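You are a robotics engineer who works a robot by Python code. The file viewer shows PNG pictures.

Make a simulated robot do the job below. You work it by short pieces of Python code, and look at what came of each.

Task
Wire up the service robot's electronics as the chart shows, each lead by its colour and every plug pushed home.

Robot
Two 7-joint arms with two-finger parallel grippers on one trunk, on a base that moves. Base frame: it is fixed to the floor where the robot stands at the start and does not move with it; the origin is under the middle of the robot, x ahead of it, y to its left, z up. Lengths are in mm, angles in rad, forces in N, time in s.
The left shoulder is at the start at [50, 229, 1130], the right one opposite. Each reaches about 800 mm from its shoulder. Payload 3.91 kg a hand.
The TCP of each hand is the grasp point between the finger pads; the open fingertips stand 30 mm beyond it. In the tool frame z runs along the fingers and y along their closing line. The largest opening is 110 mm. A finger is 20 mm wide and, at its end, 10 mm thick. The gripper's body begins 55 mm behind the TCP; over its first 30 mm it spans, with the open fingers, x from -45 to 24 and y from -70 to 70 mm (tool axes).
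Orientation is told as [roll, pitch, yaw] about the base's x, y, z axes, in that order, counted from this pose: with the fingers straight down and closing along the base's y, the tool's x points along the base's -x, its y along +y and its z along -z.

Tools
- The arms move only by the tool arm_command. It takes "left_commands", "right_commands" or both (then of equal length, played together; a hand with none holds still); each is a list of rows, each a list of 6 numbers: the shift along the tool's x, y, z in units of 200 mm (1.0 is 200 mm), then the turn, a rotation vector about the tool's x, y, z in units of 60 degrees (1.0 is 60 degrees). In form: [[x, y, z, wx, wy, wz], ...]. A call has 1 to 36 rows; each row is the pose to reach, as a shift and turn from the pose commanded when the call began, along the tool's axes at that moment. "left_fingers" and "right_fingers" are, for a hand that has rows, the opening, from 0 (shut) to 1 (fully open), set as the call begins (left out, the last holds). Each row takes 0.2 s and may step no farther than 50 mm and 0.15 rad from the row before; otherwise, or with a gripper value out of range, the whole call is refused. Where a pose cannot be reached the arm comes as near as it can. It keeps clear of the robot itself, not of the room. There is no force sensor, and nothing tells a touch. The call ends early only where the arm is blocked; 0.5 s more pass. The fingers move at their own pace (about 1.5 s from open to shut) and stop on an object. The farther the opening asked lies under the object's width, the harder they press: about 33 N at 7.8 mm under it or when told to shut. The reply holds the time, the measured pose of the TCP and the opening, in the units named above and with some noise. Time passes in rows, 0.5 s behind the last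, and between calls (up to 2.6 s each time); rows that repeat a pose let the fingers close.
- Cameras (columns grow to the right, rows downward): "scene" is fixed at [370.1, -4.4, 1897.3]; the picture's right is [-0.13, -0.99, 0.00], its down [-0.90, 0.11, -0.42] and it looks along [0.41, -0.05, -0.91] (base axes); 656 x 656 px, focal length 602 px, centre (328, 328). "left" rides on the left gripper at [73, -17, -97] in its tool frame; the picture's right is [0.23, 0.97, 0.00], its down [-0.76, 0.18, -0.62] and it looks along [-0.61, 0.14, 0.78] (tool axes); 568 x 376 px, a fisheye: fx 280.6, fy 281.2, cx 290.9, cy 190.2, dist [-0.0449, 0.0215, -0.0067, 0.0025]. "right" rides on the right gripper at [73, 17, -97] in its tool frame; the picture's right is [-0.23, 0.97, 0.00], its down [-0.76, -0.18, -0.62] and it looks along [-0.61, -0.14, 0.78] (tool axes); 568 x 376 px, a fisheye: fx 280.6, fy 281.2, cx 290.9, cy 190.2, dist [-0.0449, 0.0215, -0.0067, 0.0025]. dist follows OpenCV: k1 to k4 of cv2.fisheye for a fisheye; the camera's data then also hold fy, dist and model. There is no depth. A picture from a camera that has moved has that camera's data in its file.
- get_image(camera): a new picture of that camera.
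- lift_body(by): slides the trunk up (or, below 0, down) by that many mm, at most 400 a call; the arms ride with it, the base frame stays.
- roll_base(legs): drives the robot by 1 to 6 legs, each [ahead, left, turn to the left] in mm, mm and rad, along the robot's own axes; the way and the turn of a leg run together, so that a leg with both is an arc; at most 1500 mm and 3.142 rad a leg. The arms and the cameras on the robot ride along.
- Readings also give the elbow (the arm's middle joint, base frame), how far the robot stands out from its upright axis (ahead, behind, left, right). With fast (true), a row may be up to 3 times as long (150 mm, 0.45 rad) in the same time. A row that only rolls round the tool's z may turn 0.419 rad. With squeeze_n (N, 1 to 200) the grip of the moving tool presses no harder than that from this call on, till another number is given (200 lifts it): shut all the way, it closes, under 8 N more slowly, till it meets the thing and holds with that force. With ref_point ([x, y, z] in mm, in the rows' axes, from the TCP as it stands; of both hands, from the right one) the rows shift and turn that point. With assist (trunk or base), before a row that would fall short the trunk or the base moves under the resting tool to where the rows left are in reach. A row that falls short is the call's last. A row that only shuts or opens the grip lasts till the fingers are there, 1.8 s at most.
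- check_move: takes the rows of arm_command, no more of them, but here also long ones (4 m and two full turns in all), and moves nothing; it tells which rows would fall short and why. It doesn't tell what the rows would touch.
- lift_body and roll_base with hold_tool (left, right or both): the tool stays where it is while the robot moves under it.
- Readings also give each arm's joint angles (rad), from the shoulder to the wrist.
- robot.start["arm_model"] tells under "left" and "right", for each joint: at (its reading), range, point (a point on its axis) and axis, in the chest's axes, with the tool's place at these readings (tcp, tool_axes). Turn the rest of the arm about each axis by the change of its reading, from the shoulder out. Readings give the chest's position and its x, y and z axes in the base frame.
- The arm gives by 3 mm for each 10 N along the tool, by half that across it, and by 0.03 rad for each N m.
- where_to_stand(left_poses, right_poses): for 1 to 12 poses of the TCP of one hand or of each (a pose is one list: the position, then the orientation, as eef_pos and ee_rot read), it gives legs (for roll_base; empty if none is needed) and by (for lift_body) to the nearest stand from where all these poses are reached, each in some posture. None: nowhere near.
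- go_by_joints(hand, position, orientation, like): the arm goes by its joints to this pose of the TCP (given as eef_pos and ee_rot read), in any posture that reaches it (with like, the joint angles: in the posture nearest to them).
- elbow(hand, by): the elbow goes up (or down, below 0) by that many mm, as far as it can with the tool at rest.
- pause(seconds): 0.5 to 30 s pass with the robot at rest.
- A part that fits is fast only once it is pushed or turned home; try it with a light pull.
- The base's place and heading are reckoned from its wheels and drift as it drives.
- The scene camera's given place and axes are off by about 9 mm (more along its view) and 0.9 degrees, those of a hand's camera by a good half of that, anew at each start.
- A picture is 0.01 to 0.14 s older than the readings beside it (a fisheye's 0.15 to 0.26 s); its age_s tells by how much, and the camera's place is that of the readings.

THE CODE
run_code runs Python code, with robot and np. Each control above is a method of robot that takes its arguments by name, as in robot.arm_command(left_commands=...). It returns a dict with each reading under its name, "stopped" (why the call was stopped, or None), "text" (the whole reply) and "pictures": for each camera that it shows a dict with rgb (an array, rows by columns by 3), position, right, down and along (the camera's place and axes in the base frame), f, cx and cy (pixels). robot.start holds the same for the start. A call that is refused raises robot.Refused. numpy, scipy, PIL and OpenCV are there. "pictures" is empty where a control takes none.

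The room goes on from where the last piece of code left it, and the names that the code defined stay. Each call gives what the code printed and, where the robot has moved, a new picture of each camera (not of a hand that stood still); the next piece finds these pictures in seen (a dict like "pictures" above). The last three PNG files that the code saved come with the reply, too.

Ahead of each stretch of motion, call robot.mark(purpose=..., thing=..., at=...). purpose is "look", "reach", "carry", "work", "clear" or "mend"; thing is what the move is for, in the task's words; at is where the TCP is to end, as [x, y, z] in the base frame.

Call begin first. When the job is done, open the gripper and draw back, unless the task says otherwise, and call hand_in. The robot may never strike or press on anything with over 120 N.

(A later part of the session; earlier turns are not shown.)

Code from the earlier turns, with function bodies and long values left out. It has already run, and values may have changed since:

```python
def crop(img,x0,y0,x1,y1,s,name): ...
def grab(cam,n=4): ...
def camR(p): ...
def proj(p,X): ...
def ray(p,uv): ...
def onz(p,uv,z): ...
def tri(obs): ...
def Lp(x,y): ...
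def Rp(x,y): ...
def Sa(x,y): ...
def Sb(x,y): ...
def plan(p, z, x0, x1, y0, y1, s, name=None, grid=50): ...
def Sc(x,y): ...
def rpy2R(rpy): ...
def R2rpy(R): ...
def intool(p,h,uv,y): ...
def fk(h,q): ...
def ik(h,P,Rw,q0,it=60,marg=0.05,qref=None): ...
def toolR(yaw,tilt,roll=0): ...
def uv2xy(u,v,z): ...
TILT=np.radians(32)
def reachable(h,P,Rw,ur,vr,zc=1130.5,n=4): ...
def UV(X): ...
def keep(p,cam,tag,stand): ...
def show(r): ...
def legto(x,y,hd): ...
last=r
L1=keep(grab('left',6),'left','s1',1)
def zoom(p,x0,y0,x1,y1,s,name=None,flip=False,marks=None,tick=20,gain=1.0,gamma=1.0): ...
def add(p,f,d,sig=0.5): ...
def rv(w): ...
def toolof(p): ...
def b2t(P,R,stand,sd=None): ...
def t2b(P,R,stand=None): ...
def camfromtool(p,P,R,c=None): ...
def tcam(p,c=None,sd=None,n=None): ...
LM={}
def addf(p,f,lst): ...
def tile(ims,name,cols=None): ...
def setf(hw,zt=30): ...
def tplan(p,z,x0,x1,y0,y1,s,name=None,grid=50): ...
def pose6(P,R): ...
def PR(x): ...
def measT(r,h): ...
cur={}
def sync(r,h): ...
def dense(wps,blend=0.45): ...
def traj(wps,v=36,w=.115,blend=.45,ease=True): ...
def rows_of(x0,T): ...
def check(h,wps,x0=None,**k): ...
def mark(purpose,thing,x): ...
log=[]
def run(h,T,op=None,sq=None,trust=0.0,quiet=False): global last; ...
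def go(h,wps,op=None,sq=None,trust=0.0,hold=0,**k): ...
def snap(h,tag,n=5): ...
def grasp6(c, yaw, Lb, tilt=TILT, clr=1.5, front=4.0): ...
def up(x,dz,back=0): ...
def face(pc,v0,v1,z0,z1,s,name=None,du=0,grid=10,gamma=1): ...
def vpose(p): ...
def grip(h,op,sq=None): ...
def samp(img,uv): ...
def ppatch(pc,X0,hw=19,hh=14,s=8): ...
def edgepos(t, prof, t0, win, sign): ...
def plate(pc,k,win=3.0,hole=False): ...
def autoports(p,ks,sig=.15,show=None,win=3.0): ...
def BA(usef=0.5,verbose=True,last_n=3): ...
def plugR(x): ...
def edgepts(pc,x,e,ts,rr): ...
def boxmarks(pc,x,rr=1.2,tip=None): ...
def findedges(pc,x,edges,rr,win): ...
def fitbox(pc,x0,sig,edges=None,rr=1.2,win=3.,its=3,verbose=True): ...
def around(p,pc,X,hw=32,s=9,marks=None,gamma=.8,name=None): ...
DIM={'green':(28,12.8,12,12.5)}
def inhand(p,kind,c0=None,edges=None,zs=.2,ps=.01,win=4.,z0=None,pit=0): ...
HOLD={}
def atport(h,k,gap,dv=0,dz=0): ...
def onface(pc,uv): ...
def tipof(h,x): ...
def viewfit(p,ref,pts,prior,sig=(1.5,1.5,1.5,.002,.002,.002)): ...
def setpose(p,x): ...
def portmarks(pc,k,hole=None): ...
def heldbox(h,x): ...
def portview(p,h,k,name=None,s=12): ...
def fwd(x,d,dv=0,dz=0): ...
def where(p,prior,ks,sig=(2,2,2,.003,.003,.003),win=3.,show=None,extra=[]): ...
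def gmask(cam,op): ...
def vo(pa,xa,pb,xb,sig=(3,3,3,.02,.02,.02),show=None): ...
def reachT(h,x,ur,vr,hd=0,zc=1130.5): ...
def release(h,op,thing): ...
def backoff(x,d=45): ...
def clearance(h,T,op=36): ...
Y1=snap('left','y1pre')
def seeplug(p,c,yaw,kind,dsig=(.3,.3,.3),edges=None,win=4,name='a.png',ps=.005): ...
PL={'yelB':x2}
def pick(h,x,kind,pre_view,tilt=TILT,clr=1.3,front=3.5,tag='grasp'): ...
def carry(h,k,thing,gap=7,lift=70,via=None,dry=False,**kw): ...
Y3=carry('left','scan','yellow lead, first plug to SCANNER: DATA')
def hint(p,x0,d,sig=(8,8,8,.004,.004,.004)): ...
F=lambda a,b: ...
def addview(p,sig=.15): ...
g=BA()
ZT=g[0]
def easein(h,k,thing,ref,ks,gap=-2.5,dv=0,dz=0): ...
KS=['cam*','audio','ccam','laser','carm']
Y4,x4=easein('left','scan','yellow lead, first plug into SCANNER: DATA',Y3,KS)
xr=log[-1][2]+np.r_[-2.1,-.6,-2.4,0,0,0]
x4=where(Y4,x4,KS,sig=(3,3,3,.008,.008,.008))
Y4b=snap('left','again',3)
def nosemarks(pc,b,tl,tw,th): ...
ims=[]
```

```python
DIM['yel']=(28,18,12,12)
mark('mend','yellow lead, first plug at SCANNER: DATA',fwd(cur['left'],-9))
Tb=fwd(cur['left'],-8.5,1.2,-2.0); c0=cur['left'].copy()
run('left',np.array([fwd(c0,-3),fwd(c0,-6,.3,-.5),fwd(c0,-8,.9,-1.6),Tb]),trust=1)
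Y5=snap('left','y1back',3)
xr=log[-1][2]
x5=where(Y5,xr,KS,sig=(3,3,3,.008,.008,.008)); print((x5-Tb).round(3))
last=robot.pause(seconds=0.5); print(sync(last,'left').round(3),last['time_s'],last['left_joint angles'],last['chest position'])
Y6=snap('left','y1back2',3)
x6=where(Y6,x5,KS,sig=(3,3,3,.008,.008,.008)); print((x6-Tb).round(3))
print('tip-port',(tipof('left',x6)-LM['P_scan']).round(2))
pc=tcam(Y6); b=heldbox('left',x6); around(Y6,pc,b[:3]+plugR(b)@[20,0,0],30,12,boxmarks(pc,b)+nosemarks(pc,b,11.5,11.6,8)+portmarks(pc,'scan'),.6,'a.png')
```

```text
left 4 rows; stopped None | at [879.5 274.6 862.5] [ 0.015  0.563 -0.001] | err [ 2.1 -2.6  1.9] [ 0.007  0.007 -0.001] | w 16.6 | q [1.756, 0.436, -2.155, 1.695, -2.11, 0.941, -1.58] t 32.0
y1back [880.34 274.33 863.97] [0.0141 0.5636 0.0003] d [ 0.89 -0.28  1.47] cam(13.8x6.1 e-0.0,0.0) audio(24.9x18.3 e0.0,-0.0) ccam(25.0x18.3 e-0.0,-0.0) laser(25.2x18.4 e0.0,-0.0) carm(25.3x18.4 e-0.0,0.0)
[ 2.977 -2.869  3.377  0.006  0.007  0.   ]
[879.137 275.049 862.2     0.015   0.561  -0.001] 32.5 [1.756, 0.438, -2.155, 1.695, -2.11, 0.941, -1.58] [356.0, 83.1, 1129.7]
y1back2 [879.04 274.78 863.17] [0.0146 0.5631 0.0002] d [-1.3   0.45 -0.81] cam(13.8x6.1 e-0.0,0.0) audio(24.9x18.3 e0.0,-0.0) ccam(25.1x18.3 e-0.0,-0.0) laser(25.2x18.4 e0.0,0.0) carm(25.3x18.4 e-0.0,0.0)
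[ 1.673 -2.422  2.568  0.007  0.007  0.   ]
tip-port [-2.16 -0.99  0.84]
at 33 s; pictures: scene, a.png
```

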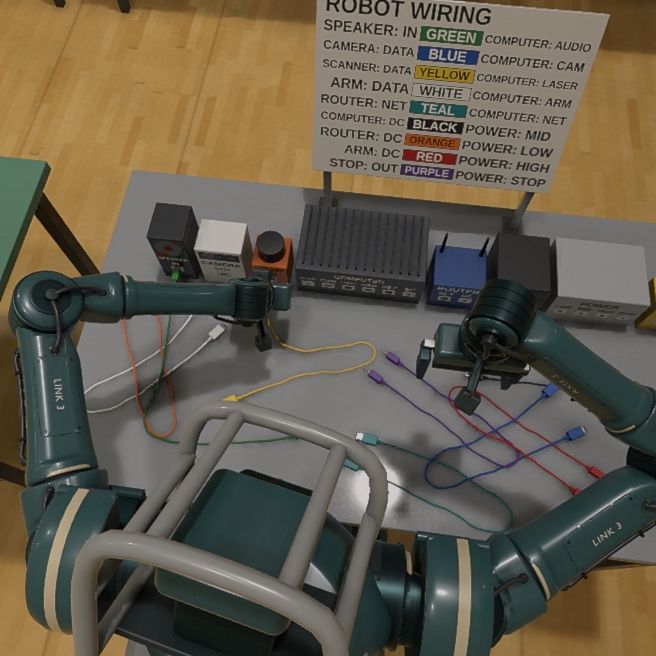

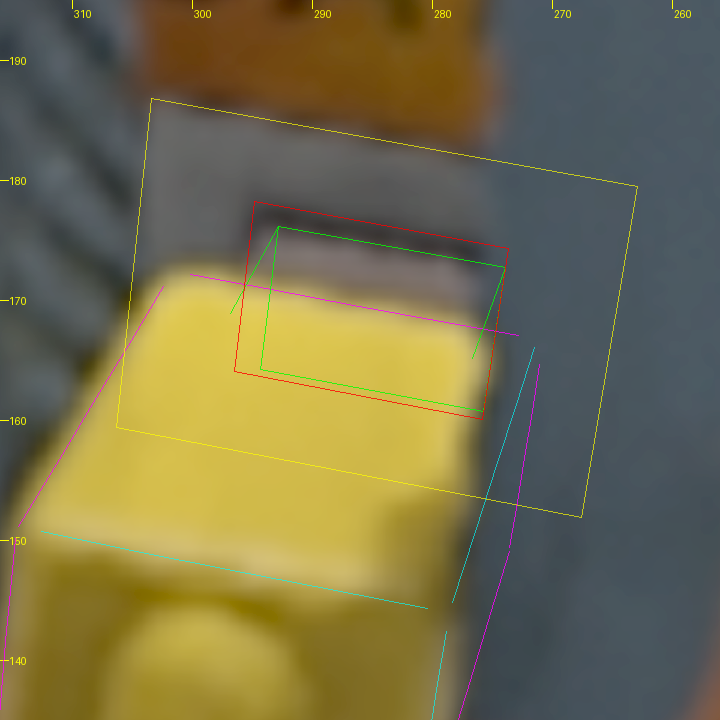

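```python
def traj(wps,v=36,w=.115,blend=.45,ease=True,soft=0):
    D=dense(wps,blend); d=np.diff(D,axis=0)
    s=np.r_[0,np.cumsum(np.maximum(np.linalg.norm(d[:,:3],axis=1)/v,np.linalg.norm(d[:,3:],axis=1)/w)+1e-9)]
    L=s[-1]
    if ease:
        n=1
        while True:
            sp=np.minimum(1,np.minimum((np.arange(n)+1)*.4,(n-np.arange(n))*.3))
            if soft: sp=np.r_[sp,np.array([3.5,1.0,.25,.05])[-soft:]/max(v,20)]
            if sp.sum()>=L: break
            n+=1
    else: sp=np.ones(max(1,int(np.ceil(L-1e-6))))
    ss=np.cumsum(sp)/sp.sum()*L
    return np.array([[np.interp(t,s,D[:,k]) for k in range(6)] for t in ss])
def easein(h,k,thing,ks,gap=-3,dv=0,dz=0):
    mark('work',thing,atport(h,k,-DIM[HOLD[h]['kind']][3]))
    Tt=atport(h,k,gap,dv,dz); g0=-(tipof(h,cur[h])-LM['P_'+k])[0]
    go(h,[atport(h,k,max(1.5,g0*.55),dv,dz),Tt],v=4,blend=.3,trust=1,soft=2)
    p=snap(h,k+'_in',4)
    x=where(p,(Tt+log[-1][2])/2,ks,sig=(3,3,3,.008,.008,.008))
    print('tip-port',(tipof(h,x)-LM['P_'+k]).round(2),'off aim',(x-Tt).round(3))
    return p,x
NOSE={'yel':(11.5,11.6,8)}
def portview(p,h,k,name=None,s=11):
    pc=tcam(p);x=vpose(p); b=heldbox(h,x); kind=HOLD[h]['kind']
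    ms=boxmarks(pc,b,tip=DIM[kind][3])+portmarks(pc,k)+(nosemarks(pc,b,*NOSE[kind]) if kind in NOSE else [])
    return around(p,pc,tipof(h,x)+[-10,0,0],36,s,ms,.6,name)
cur['left']=x6
Y7,x7=easein('left','scan','yellow lead, first plug into SCANNER: DATA',KS)
portview(Y7,'left','scan','a.png')
```

```text
left 6 rows; stopped None | at [882.1 275.2 865.7] [0.007 0.555 0.001] | err [-2.3 -0.9  3.1] [-0.001 -0.001  0.001] | w 16.6 | q [1.752, 0.435, -2.154, 1.672, -2.089, 0.927, -1.613] t 33.8
scan_in [883.22 275.32 862.83] [ 0.0064  0.5552 -0.0005] d [-0.01 -0.3  -1.32] cam(13.7x6.1 e-0.0,0.0) audio(24.9x18.3 e0.0,-0.0) ccam(25.0x18.4 e0.0,-0.0) laser(25.2x18.4 e0.0,0.0) carm(25.3x18.4 e-0.0,0.0)
tip-port [ 1.83 -0.8   0.2 ] off aim [-1.149 -0.743  0.236 -0.002 -0.001 -0.001]
at 34 s; pictures: scene, left, a.png
```

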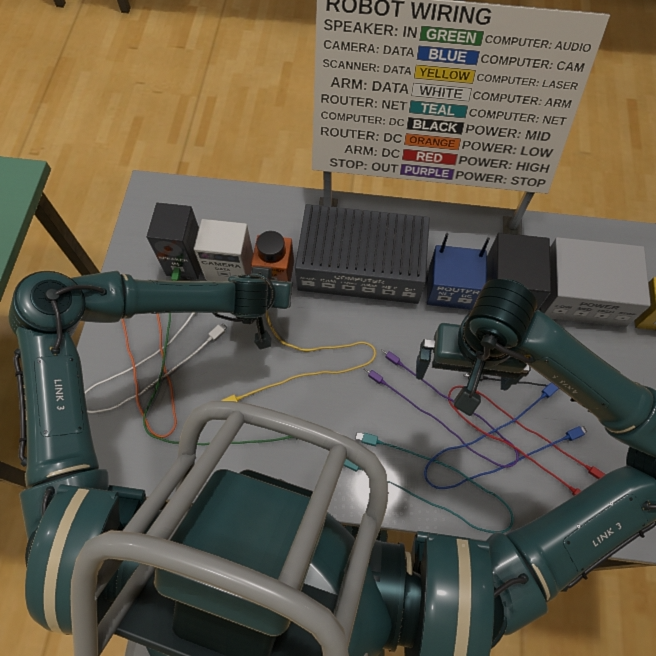

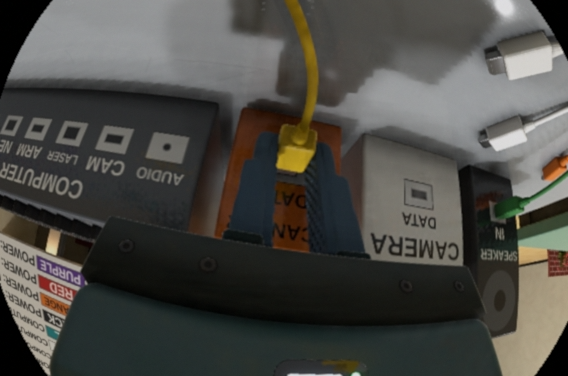

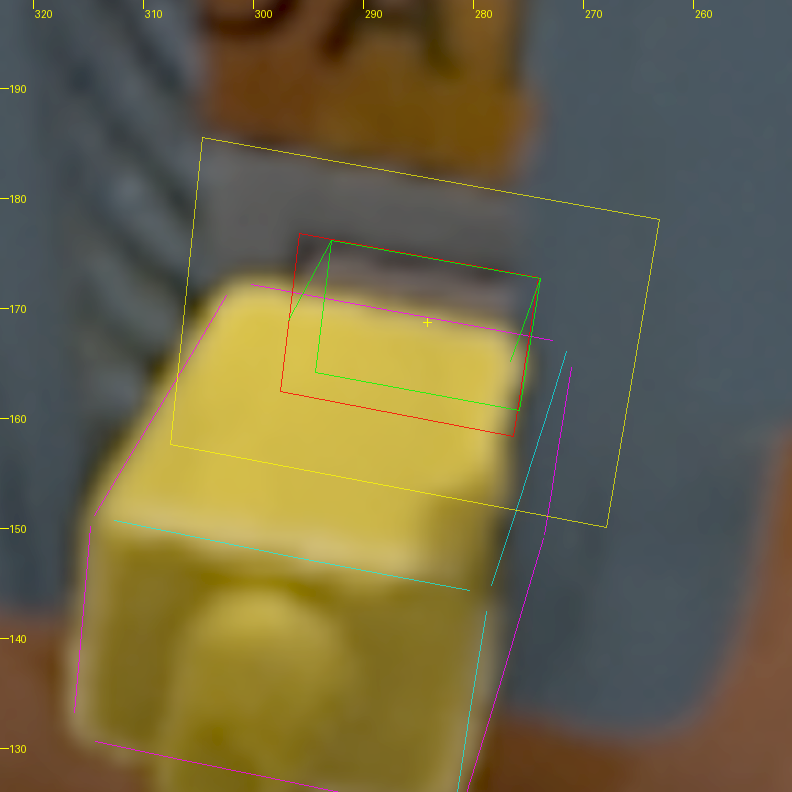

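```python
def pushhome(h,k,x_in,ks,over=4.5,dv=0,dz=0,pull=2.2):
    tp=DIM[HOLD[h]['kind']][3]
    rem=tp-(tipof(h,cur[h])-LM['P_'+k])[0]
    T2=fwd(cur[h],rem+over,dv,dz); seat=fwd(cur[h],rem)
    go(h,[T2],v=4.5,trust=1,soft=1)
    p=snap(h,k+'_home',3); xh=where(p,seat,ks,sig=(3,3,3,.008,.008,.008))
    depth=(tipof(h,xh)-LM['P_'+k]); print('HOME tip-port',depth.round(2),'held back',(T2-xh).round(3))
    return p,xh
def tug(h,k,xh,ks,pull=2.2):
    c0=cur[h].copy(); d=(c0-xh)[0]+pull
    run(h,np.array([fwd(c0,-d*.45),fwd(c0,-d*.85),fwd(c0,-d),fwd(c0,-d)]),trust=1)
    p=snap(h,k+'_pull',3); xp=where(p,xh,ks,sig=(3,3,3,.008,.008,.008))
    print('PULL tip-port',(tipof(h,xp)-LM['P_'+k]).round(2),'moved',(tipof(h,xp)-tipof(h,xh)).round(2),'cmd-actual',(cur[h]-xp).round(3))
    return p,xp
Y8,x8=pushhome('left','scan',x7,KS,dv=.6,dz=-.2)
portview(Y8,'left','scan','a.png')
```

```text
left 7 rows; stopped None | at [893.9 277.2 864.2] [ 0.005  0.546 -0.002] | err [-4.   0.5  1.8] [-0.003 -0.01  -0.002] | w 16.6 | q [1.745, 0.424, -2.149, 1.623, -2.051, 0.913, -1.66] t 35.3
scan_home [891.98 275.51 862.94] [ 0.0059  0.5559 -0.0013] d [-1.39 -0.62  0.34] cam(13.8x6.1 e-0.0,0.0) audio(25.0x18.3 e-0.0,-0.0) ccam(25.0x18.3 e0.0,-0.0) laser(25.2x18.3 e0.0,-0.0) carm(25.3x18.3 e-0.0,0.1)
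HOME tip-port [10.61 -0.64  0.34] held back [ 5.883  1.259 -0.545  0.002  0.     0.001]
at 35 s; pictures: scene, left, a.png
```

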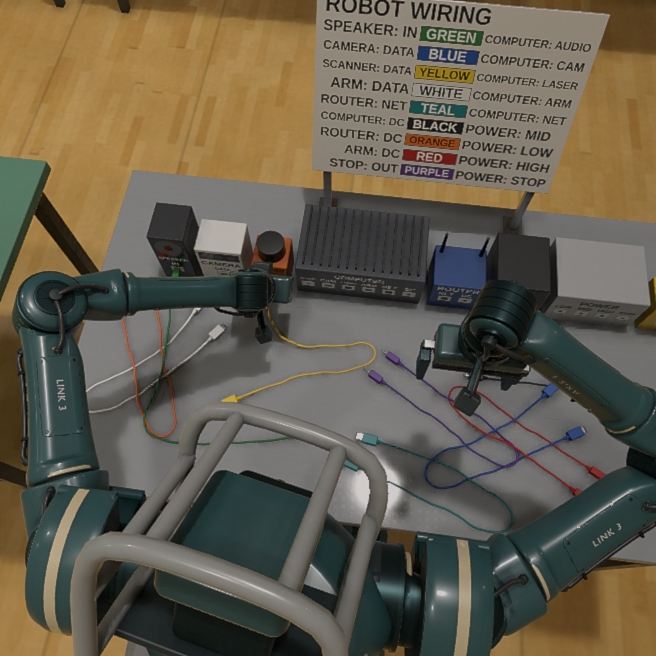

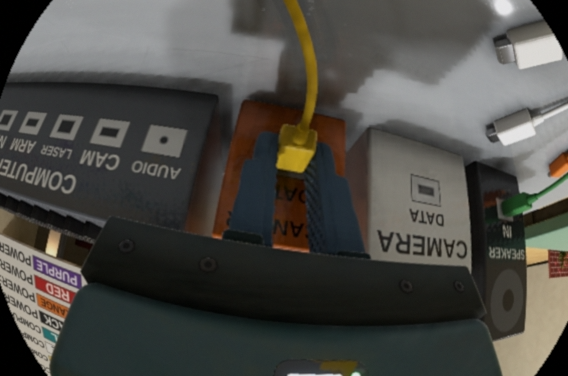

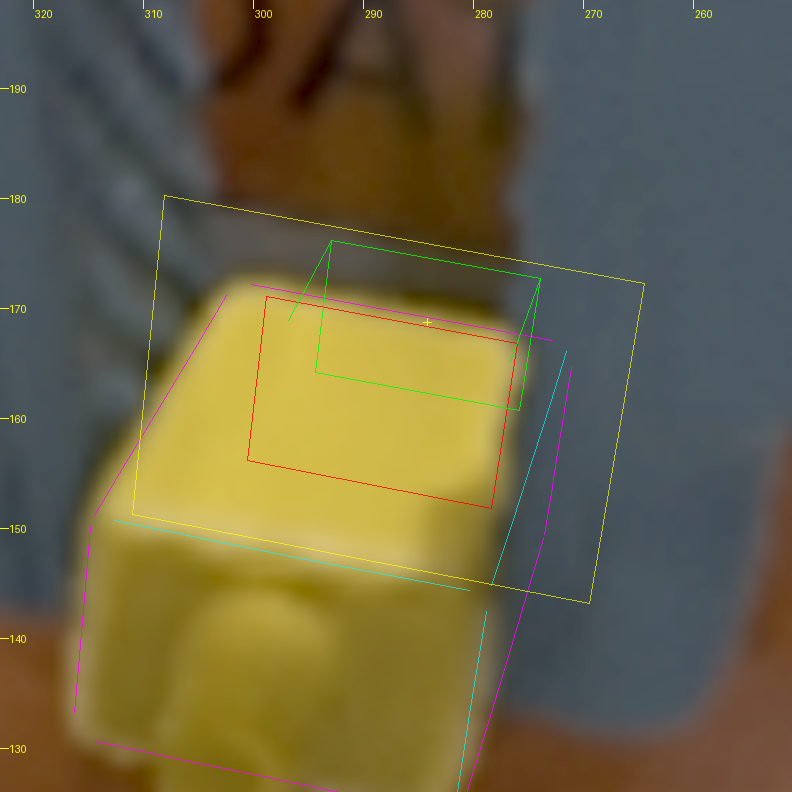

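```python
Y8b=snap('left','y1home2',3); x8b=where(Y8b,x8,KS,sig=(3,3,3,.008,.008,.008))
Y9,x9=tug('left','scan',x8b,KS,pull=1.6)
tile([portview(Y8b,'left','scan',s=9),portview(Y9,'left','scan',s=9)],'a.png')
```

```text
y1home2 [891.99 275.51 862.94] [ 0.0058  0.556  -0.0013] d [ 0.01  0.   -0.  ] cam(13.8x6.1 e-0.0,0.0) audio(25.0x18.3 e-0.0,-0.0) ccam(25.0x18.3 e0.0,-0.0) laser(25.2x18.3 e0.0,-0.0) carm(25.3x18.3 e-0.0,0.0)
left 4 rows; stopped None | at [893.6 277.4 863.9] [ 0.003  0.558 -0.003] | err [3.2 0.7 1.5] [-0.005  0.002 -0.003] | w 16.6 | q [1.747, 0.431, -2.149, 1.639, -2.075, 0.913, -1.642] t 36.2
scan_pull [892.36 275.62 862.9 ] [ 0.0037  0.556  -0.0024] d [ 0.37  0.11 -0.04] cam(13.8x6.1 e-0.0,0.0) audio(25.0x18.3 e-0.0,-0.0) ccam(25.0x18.3 e0.0,-0.0) laser(25.2x18.4 e0.0,0.0) carm(25.3x18.4 e-0.0,0.0)
PULL tip-port [10.98 -0.64  0.3 ] moved [ 0.37  0.   -0.03] cmd-actual [-1.966  1.087 -0.502  0.004  0.     0.002]
at 36 s; pictures: scene, a.png
```

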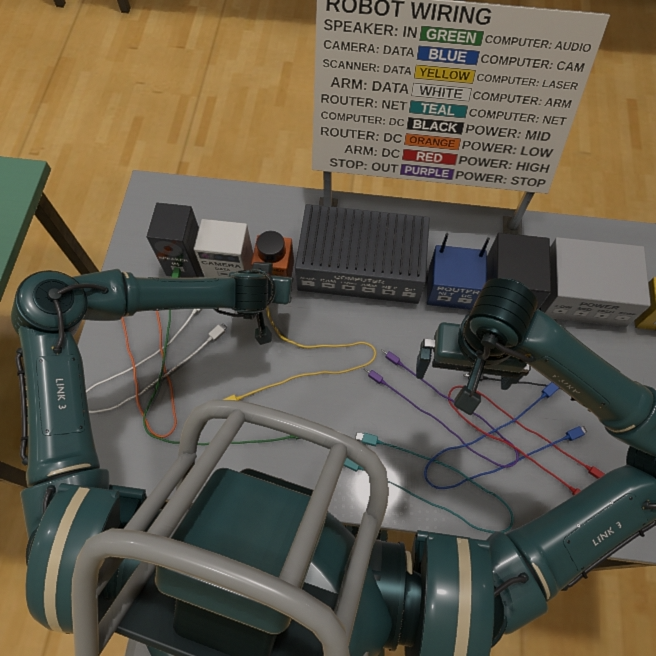

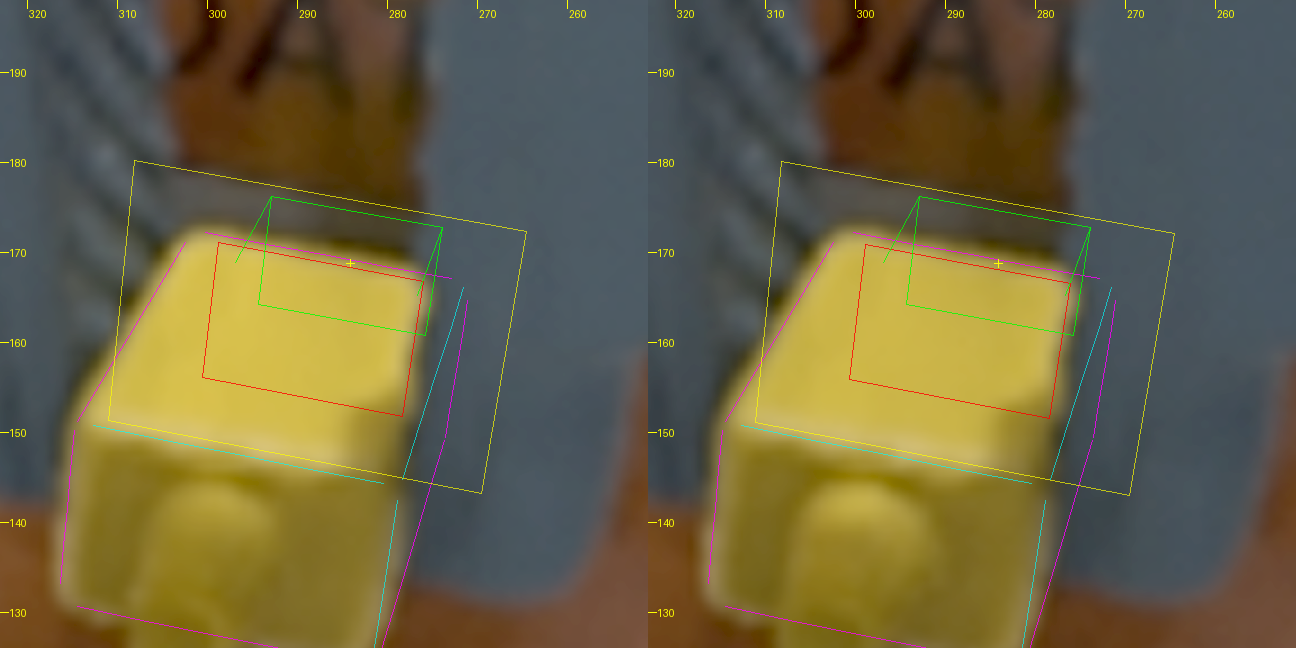

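```python
def letgo(h,k,ks,xp,op,thing):
    c0=cur[h].copy(); release(h,op,thing); p=snap(h,k+'_free',3); xo=where(p,c0,ks,sig=(3,3,3,.008,.008,.008))
    print('sprang',(xo-xp).round(3)); cur[h]=xo
    pc=tcam(p); kind=HOLD[h]['kind']; L,W,H,tp=DIM[kind]; yaw=-g[3]
    c=LM['P_'+k]-np.array([np.cos(yaw),np.sin(yaw),0])*L/2
    b0=np.r_[c,yaw,0,0,L,W,H]
    return p,around(p,pc,c,36,10,boxmarks(pc,b0)+portmarks(pc,k)[:1],.6)
Y10,im=letgo('left','scan',KS,x9,32,'yellow lead, first plug'); im.save('a.png')
S=grab('scene',4); tplan(dict(S,cam='scene'),ZT+6,560,950,-50,500,2.5,'b.png',50)
```

```text
left 1 rows; stopped None | at [890.  278.6 864.2] [ 0.003  0.558 -0.003] | err [-0.4  1.9  1.8] [-0.005  0.002 -0.003] | w 31.8 | q [1.747, 0.435, -2.15, 1.648, -2.08, 0.915, -1.637] t 37.0
scan_free [890.   276.98 862.76] [ 0.0034  0.5561 -0.003 ] d [-0.39  0.27  0.36] cam(13.8x6.1 e-0.0,0.0) audio(24.9x18.4 e0.0,-0.0) ccam(25.0x18.4 e0.0,-0.0) laser(25.2x18.4 e0.0,0.0) carm(25.3x18.4 e-0.0,0.0)
sprang [-2.351  1.355 -0.142 -0.     0.    -0.001]
at 37 s; pictures: scene, left, a.png, b.png
```

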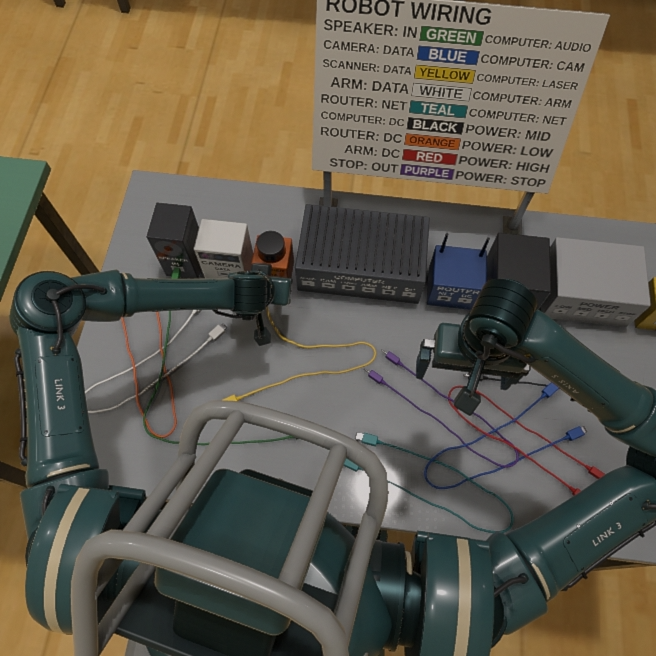

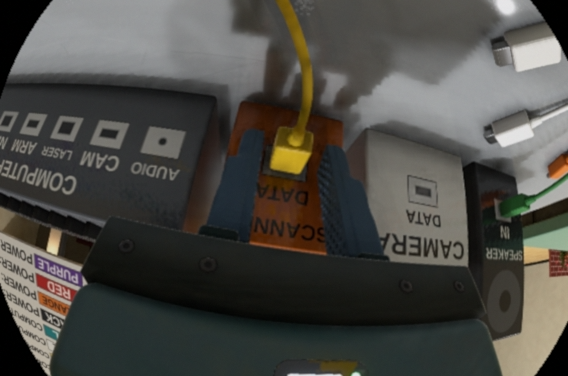

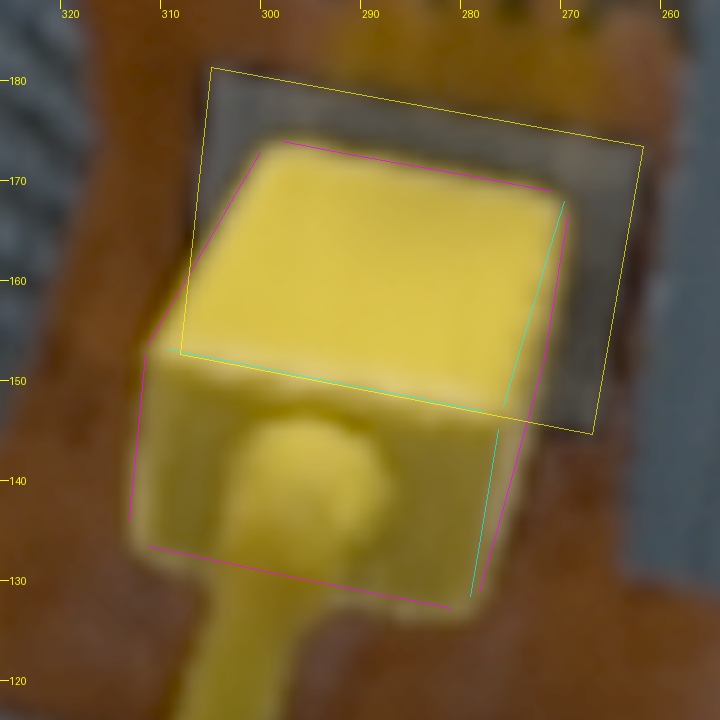

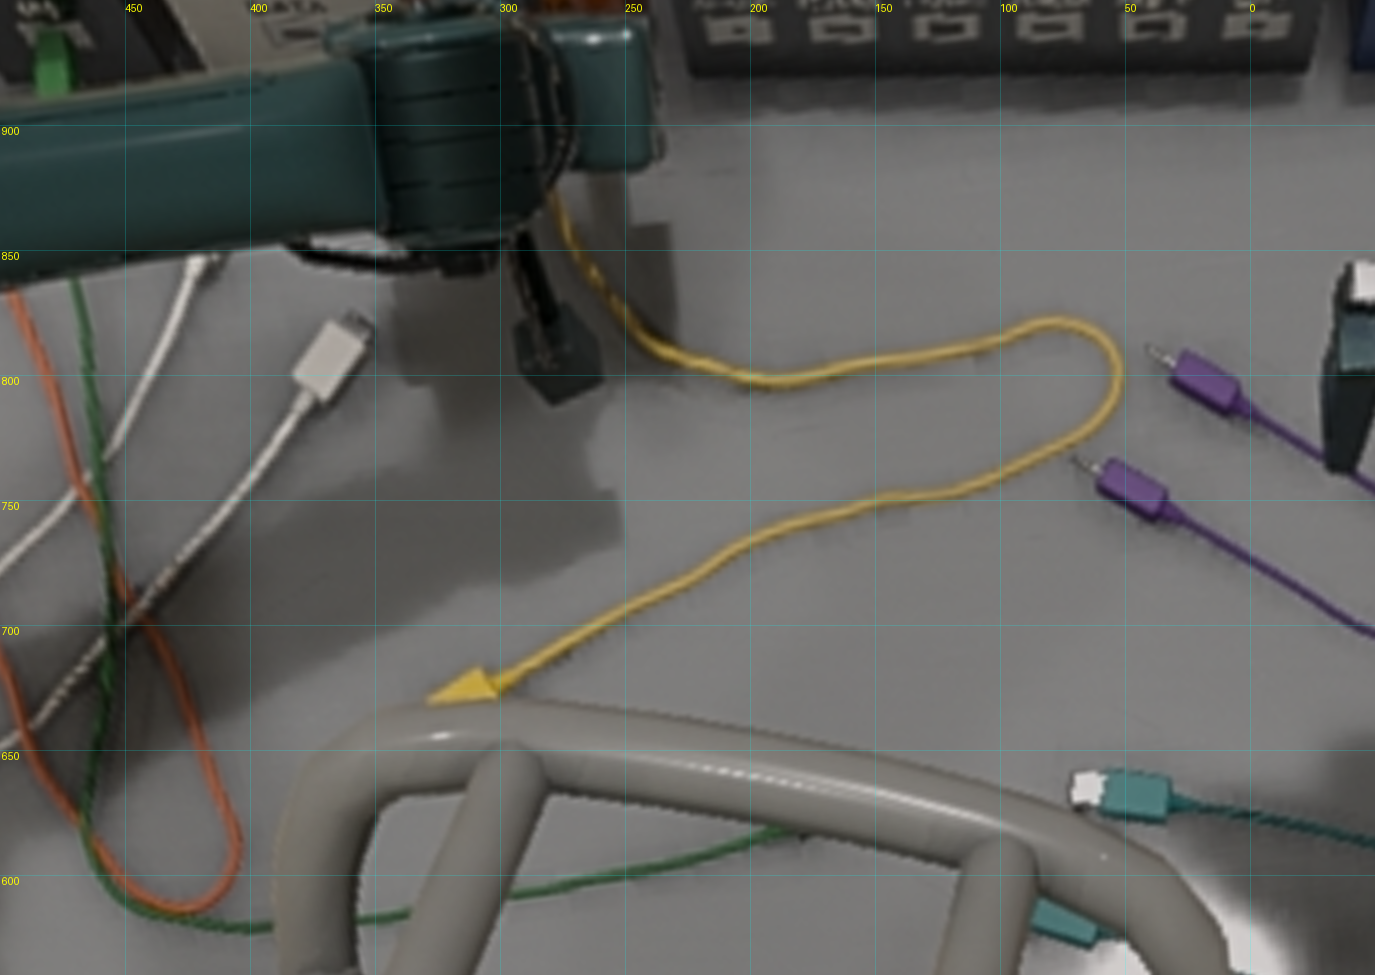

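```python
def reach(h,c,yaw,kind,thing,op,fromport=True,dry=False,hi=945,tilt=TILT,via=None,tag='pre',h_pre=35):
    G=grasp6(c,yaw,DIM[kind][0],tilt); pre=up(G,h_pre,8); x0=cur[h]
    if fromport:
        b=backoff(x0,70); b[3]=x0[3]+(G[3]-x0[3])*.03
        mid=(backoff(x0,90)+up(G,90))/2; mid[2]=hi; wps=[b]+(via if via is not None else [mid])
    else: wps=list(via or [])
    wps+=[up(G,h_pre+50,15),pre]
    if dry: check(h,wps,soft=3); clearance(h,traj([x0]+wps,soft=3),op); return
    mark('reach',thing,G); go(h,wps,op=op,soft=3)
    return snap(h,tag)
reach('left',PL['yelB'],2.165,'yel','',34,dry=True,hi=925)
Y11=reach('left',PL['yelB'],2.165,'yel','yellow lead, second plug',34,hi=925,tag='y2pre')
x,im=seeplug(Y11,PL['yelB'],2.165,'yel',(.1,.1,.1)); im.save('a.png')
```

```text
25 rows: every row is in reach
to faces [ 14  32  49  61  72  81  91 100 110 120 125 125 125 126 128 130 133 138 141 138 138 134 134 134 134] | body over table 86 | tips [45 65 80 88 91 93 93 94 94 94 94 94 93 93 92 91 89 86 79 67 48 38 37 37 36]
left 25 rows; stopped None | at [674.  299.4 867.8] [ 2.169  0.563 -0.001] | err [-1.8  0.2  2.3] [ 0.004  0.004 -0.001] | w 33.8 | q [1.676, 0.353, -2.025, 1.794, -1.328, 1.656, 0.41] t 42.0
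box [665.02 317.17 804.06] [ 2.164 -0.001  0.003] [28.   17.83 12.01] | res ft:-0.0 ft:0.0 rt:-0.3 rt:-0.2 rb:0.6 rb:0.0 lt:-0.1 lt:-0.5 Rt:-0.6 Rt:-1.0 Rb:1.0 Rb:1.2 rl:-0.1 rl:-0.1 rR:0.2 rR:0.2 fR:0.3 fR:-0.1
at 42 s; pictures: scene, left, a.png
```

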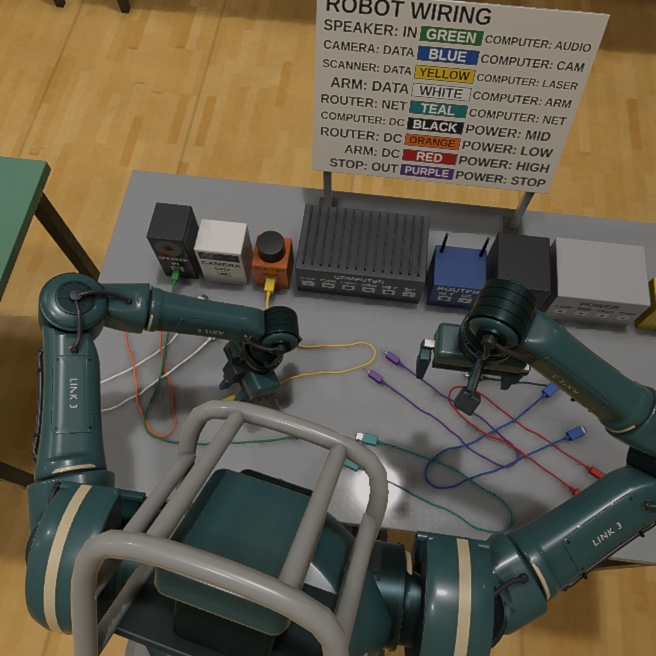

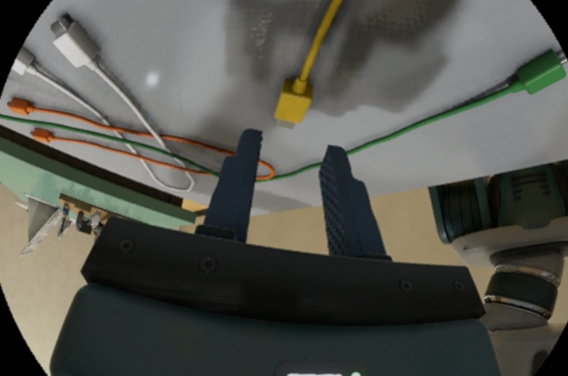

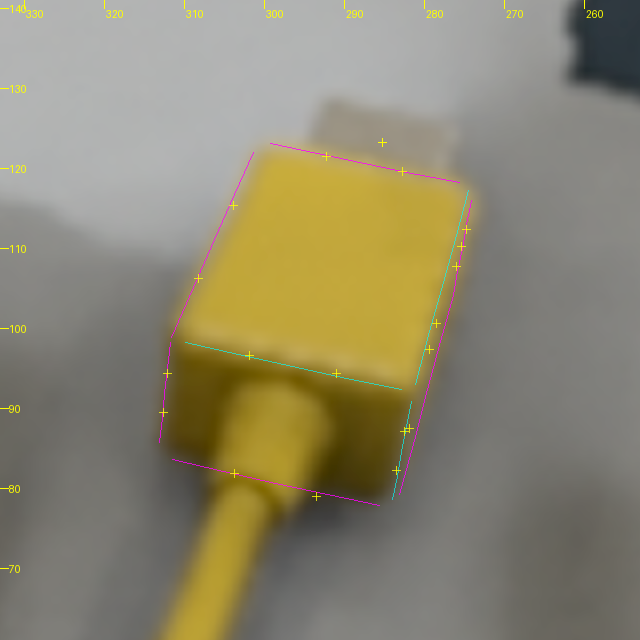

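```python
def pick(h,x,kind,pre_view,tilt=TILT,clr=0.3,front=3.5,tag='grasp',hz=None):
    vp=vpose(pre_view); vp[3]=cur[h][3]+(vp[3]-cur[h][3]+np.pi)%(2*np.pi)-np.pi
    z=(vp[2]+cur[h][2])/2; cur[h]=vp.copy(); cur[h][2]=z
    yaw=cur[h][3]+(x[3]-cur[h][3]+np.pi)%(2*np.pi)-np.pi
    G=grasp6(x[:2],yaw,DIM[kind][0],tilt,clr,front)
    go(h,[up(G,14),G],v=20,trust=1,blend=.4,soft=1)
    run(h,np.array([cur[h]]),0,trust=1)
    p=snap(h,tag); vp=vpose(p)
    zs=[log[-2][2][2],log[-1][2][2],vp[2]]; print('z readings over table',np.round(np.array(zs)-ZT,1),'aim',round(G[2]-ZT,1))
    x=cur[h].copy(); x[4:]=(log[-1][2][4:]+vp[4:])/2
    x[2]=ZT+(hz if hz else max(np.mean(zs+[G[2]])-ZT-.5,30*np.cos(tilt)+10*np.sin(tilt)))
    setpose(p,x); HOLD[h],im=inhand(p,kind); print('height used',round(x[2]-ZT,2))
    return p,im
def carry(h,k,thing,gap=5,lift=70,via=None,dry=False,**kw):
    T1=atport(h,k,gap); x0=cur[h]
    e=up(T1,lift-32,70); e[3]=T1[3]+(x0[3]-T1[3])*.12
    s=up(x0,lift); s[3]=x0[3]+(T1[3]-x0[3])*.1
    wps=[s]+list(via or [])+[e,up(T1,0,25),T1]
    kw.setdefault('v',32);kw.setdefault('blend',.4);kw.setdefault('soft',4)
    if dry: check(h,wps,**kw); clearance(h,traj([x0]+wps,**kw),DIM[HOLD[h]['kind']][1]); return
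    mark('carry',thing,atport(h,k,-DIM[HOLD[h]['kind']][3])); go(h,wps,**kw)
    return snap(h,k+'_port')
Y12,im=pick('left',x,'yel',Y11,tag='y2grasp'); im.save('a.png')
carry('left','laser','',dry=True,via=[[725,175,900,np.radians(55),TILT,0]])
```

```text
left 5 rows; stopped None | at [673.8 305.2 829.9] [ 2.164  0.563 -0.001] | err [ 1.  -0.4  0.6] [-0.001  0.004 -0.001] | w 33.7 | q [1.607, 0.347, -2.068, 1.759, -1.4, 1.606, 0.391] t 43.2
left 1 rows; stopped None | at [673.5 304.3 829.9] [2.161 0.564 0.001] | err [ 0.8 -1.3  0.6] [-0.004  0.005  0.001] | w 16.6 | q [1.606, 0.342, -2.066, 1.756, -1.398, 1.607, 0.393] t 44.0
z readings over table [31.7 31.7 31. ] aim 31.0
box [664.68 317.93 804.28] [ 2.165  0.004 -0.   ] [28.02 18.58 12.01] | res ft:-0.0 ft:-0.0 rt:-0.0 rt:0.1 lt:-0.1 lt:0.2 rl:0.2 rl:-0.0 rR:-0.3 rR:-0.5
in tool [ 0.81 -0.13 28.82] axis [-0.848  0.     0.53 ] pitch to tool 32.03
height used 30.85
26 rows: every row is in reach
to faces [138 142 159 158 157 156 156 157 159 160 161 159 148 136 123 111  98  84  69  52  35  26  22  22  21  21] | body over table 62 | tips [13 38 58 66 69 70 71 71 71 71 71 71 71 71 71 71 69 65 54 39 33 33 33 33 33 33]
at 44 s; pictures: scene, left, a.png
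```

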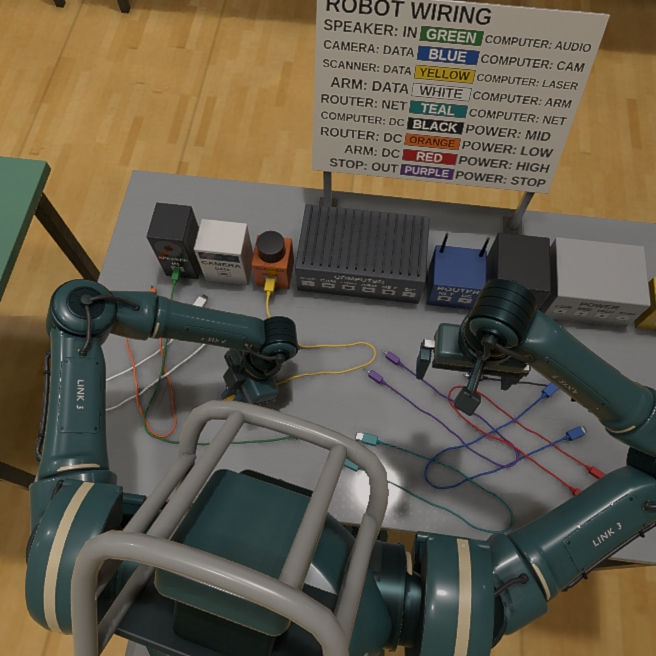

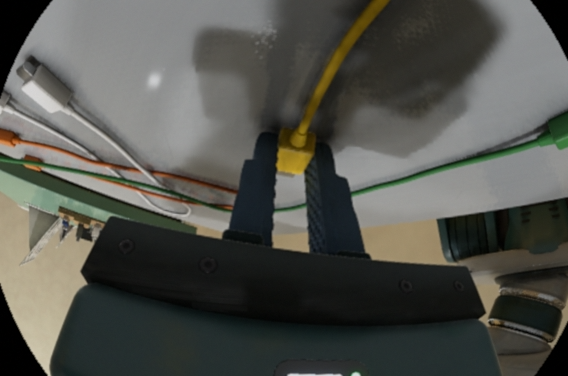

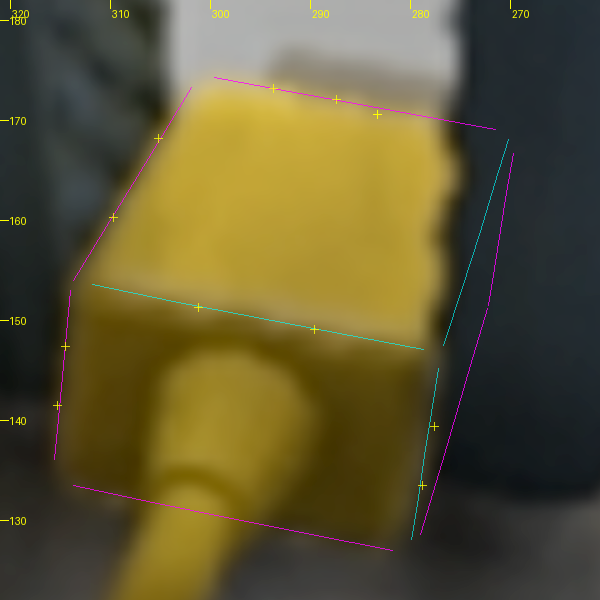

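```python
def sethz(h,p,hz,kind):
    x=vpose(p); x[3]=cur[h][3]; x[2]=ZT+hz; setpose(p,x); HOLD[h],im=inhand(p,kind); return im
sethz('left',Y12,31.4,'yel')
Y13=carry('left','laser','yellow lead, second plug to COMPUTER: LASER',via=[[725,175,900,np.radians(55),TILT,0]])
def locate(h,p,k,ks,name='a.png',show='b.png'):
    x0=log[-1][2]+np.r_[-.7,-.5,-1.5,0,0,0]
    x=where(p,x0,ks,sig=(4,4,4,.008,.008,.008)); x=where(p,x,ks,sig=(4,4,4,.008,.008,.008),show=show)
    cur[h]=x.copy(); print('tip-port',(tipof(h,x)-LM['P_'+k]).round(2)); portview(p,h,k,name); return x
KS=['audio','cnet','cdc','rnet','rdc']
x=locate('left',Y13,'laser',KS)
zoom(Y13,0,0,568,290,2.7,'c.png',True)
```

```text
box [663.91 318.77 804.3 ] [ 2.165  0.007 -0.   ] [28.04 18.73 12.01] | res ft:-0.1 ft:-0.0 rt:0.0 rt:0.1 lt:-0.1 lt:0.2 rl:0.2 rl:-0.0 rR:-0.3 rR:-0.5
in tool [ 0.14  0.03 29.87] axis [-0.849  0.     0.528] pitch to tool 31.88
left 26 rows; stopped None | at [876.1 120.2 863.4] [ 0.006  0.559 -0.002] | err [ 1.3 -0.3  1. ] [-0.002  0.003 -0.002] | w 16.7 | q [1.667, -0.002, -2.066, 1.367, -1.986, 1.044, -1.531] t 49.4
laser_port [875.29 117.96 861.31] [ 0.0088  0.5589 -0.0011] d [-0.12 -1.69 -0.59] audio(25.2x18.4 e-0.0,0.0) cnet(25.0x18.4 e0.1,-0.0) cdc(25.0x18.4 e-0.1,-0.0) rnet(25.8x18.5 e0.0,0.0) rdc(25.8x18.5 e0.0,0.0)
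laser_port [875.29 117.95 861.31] [ 0.0089  0.5589 -0.001 ] d [-0.01 -0.01  0.  ] audio(25.2x18.4 e-0.0,0.0) cnet(25.0x18.4 e0.1,-0.0) cdc(25.0x18.4 e-0.1,-0.0) rnet(25.8x18.5 e0.0,0.0) rdc(25.8x18.5 e0.0,0.0)
tip-port [-4.45 -2.56 -1.02]
at 49 s; pictures: scene, left, b.png, a.png, c.png
```

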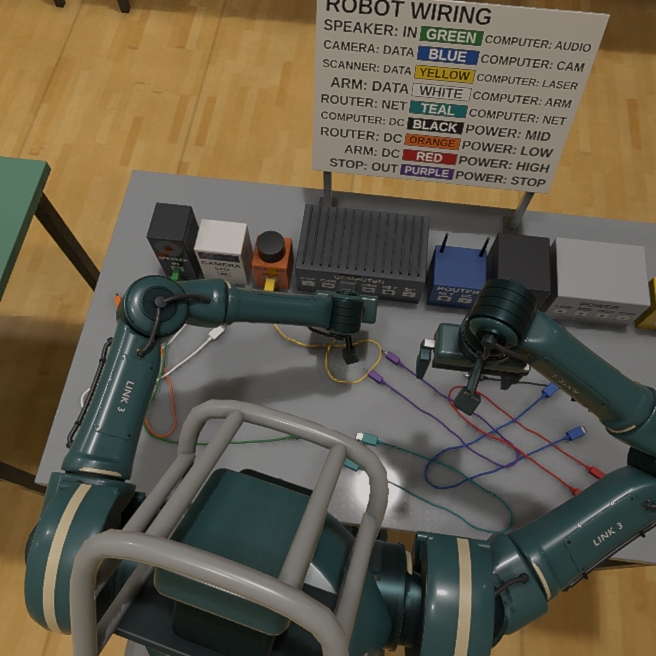

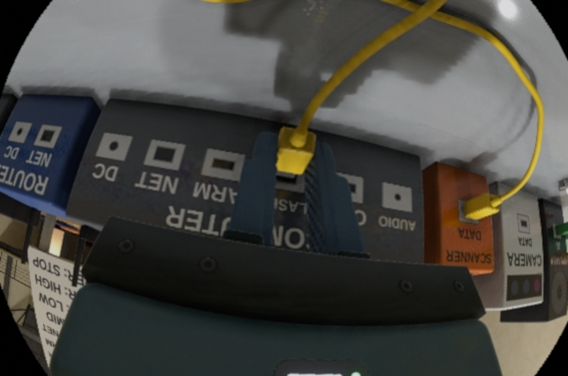

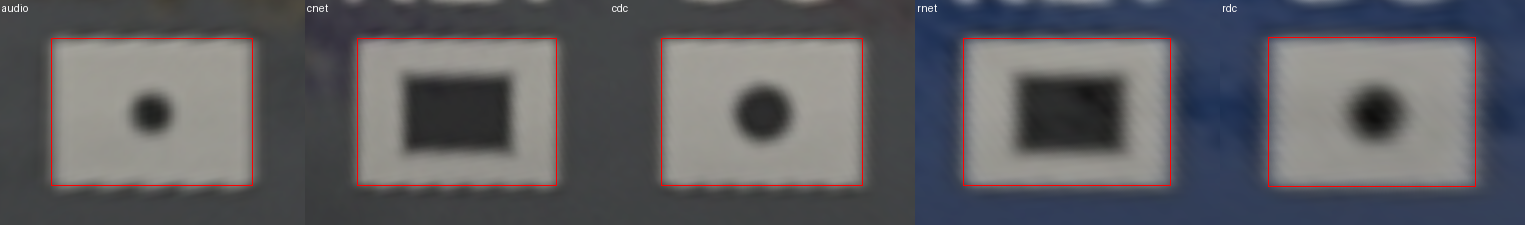

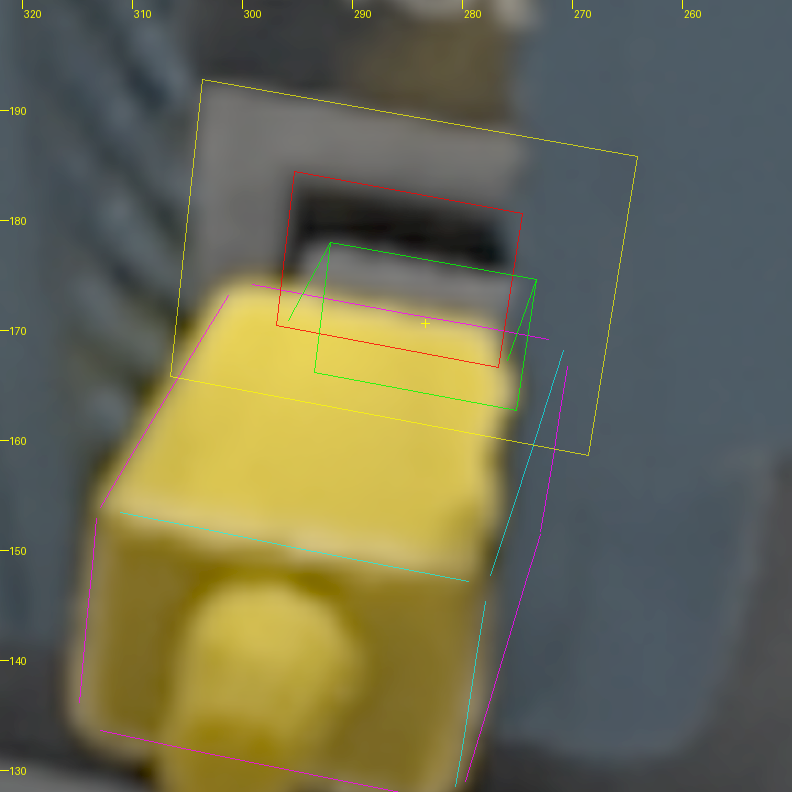

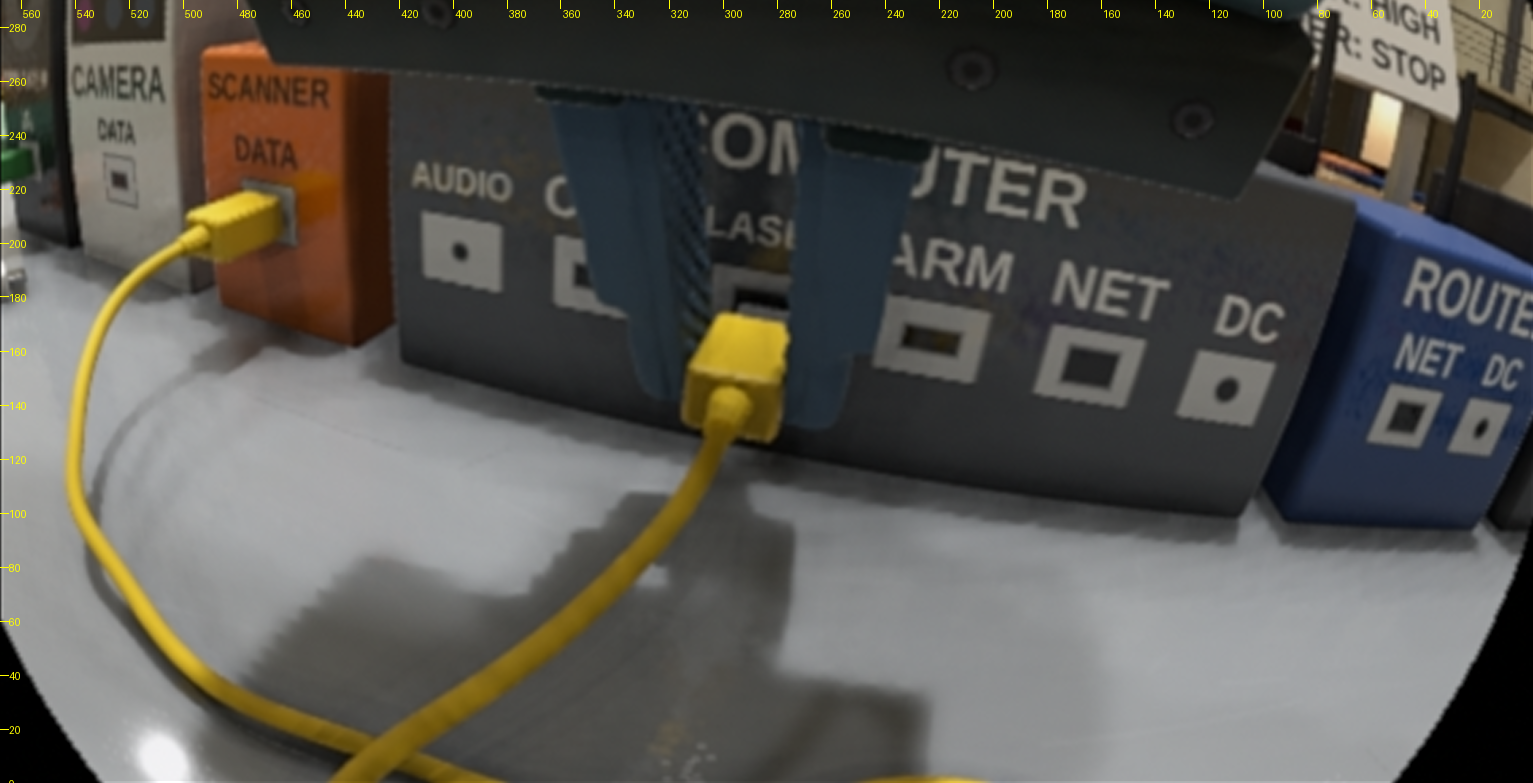

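```python
Y14,x14=easein('left','laser','yellow lead, second plug into COMPUTER: LASER',KS,dv=-.4)
portview(Y14,'left','laser','a.png')
```

```text
left 7 rows; stopped None | at [882.1 120.4 865.4] [ 0.007  0.559 -0.001] | err [-0.7  0.3  3. ] [-0.001  0.003 -0.001] | w 16.7 | q [1.667, 0.0, -2.063, 1.344, -1.976, 1.037, -1.557] t 50.9
laser_in [881.92 119.82 862.84] [ 0.0092  0.5574 -0.0009] d [-0.54 -0.48 -1.08] audio(25.0x18.4 e-0.0,0.0) cnet(24.9x18.4 e0.0,-0.1) cdc(25.0x18.4 e-0.1,-0.0) rnet(25.8x18.5 e-0.0,0.0) rdc(25.8x18.5 e0.0,0.0)
tip-port [ 2.14 -0.68  0.45] off aim [-0.882 -0.333  0.408  0.001  0.001 -0.001]
at 51 s; pictures: scene, left, a.png
```

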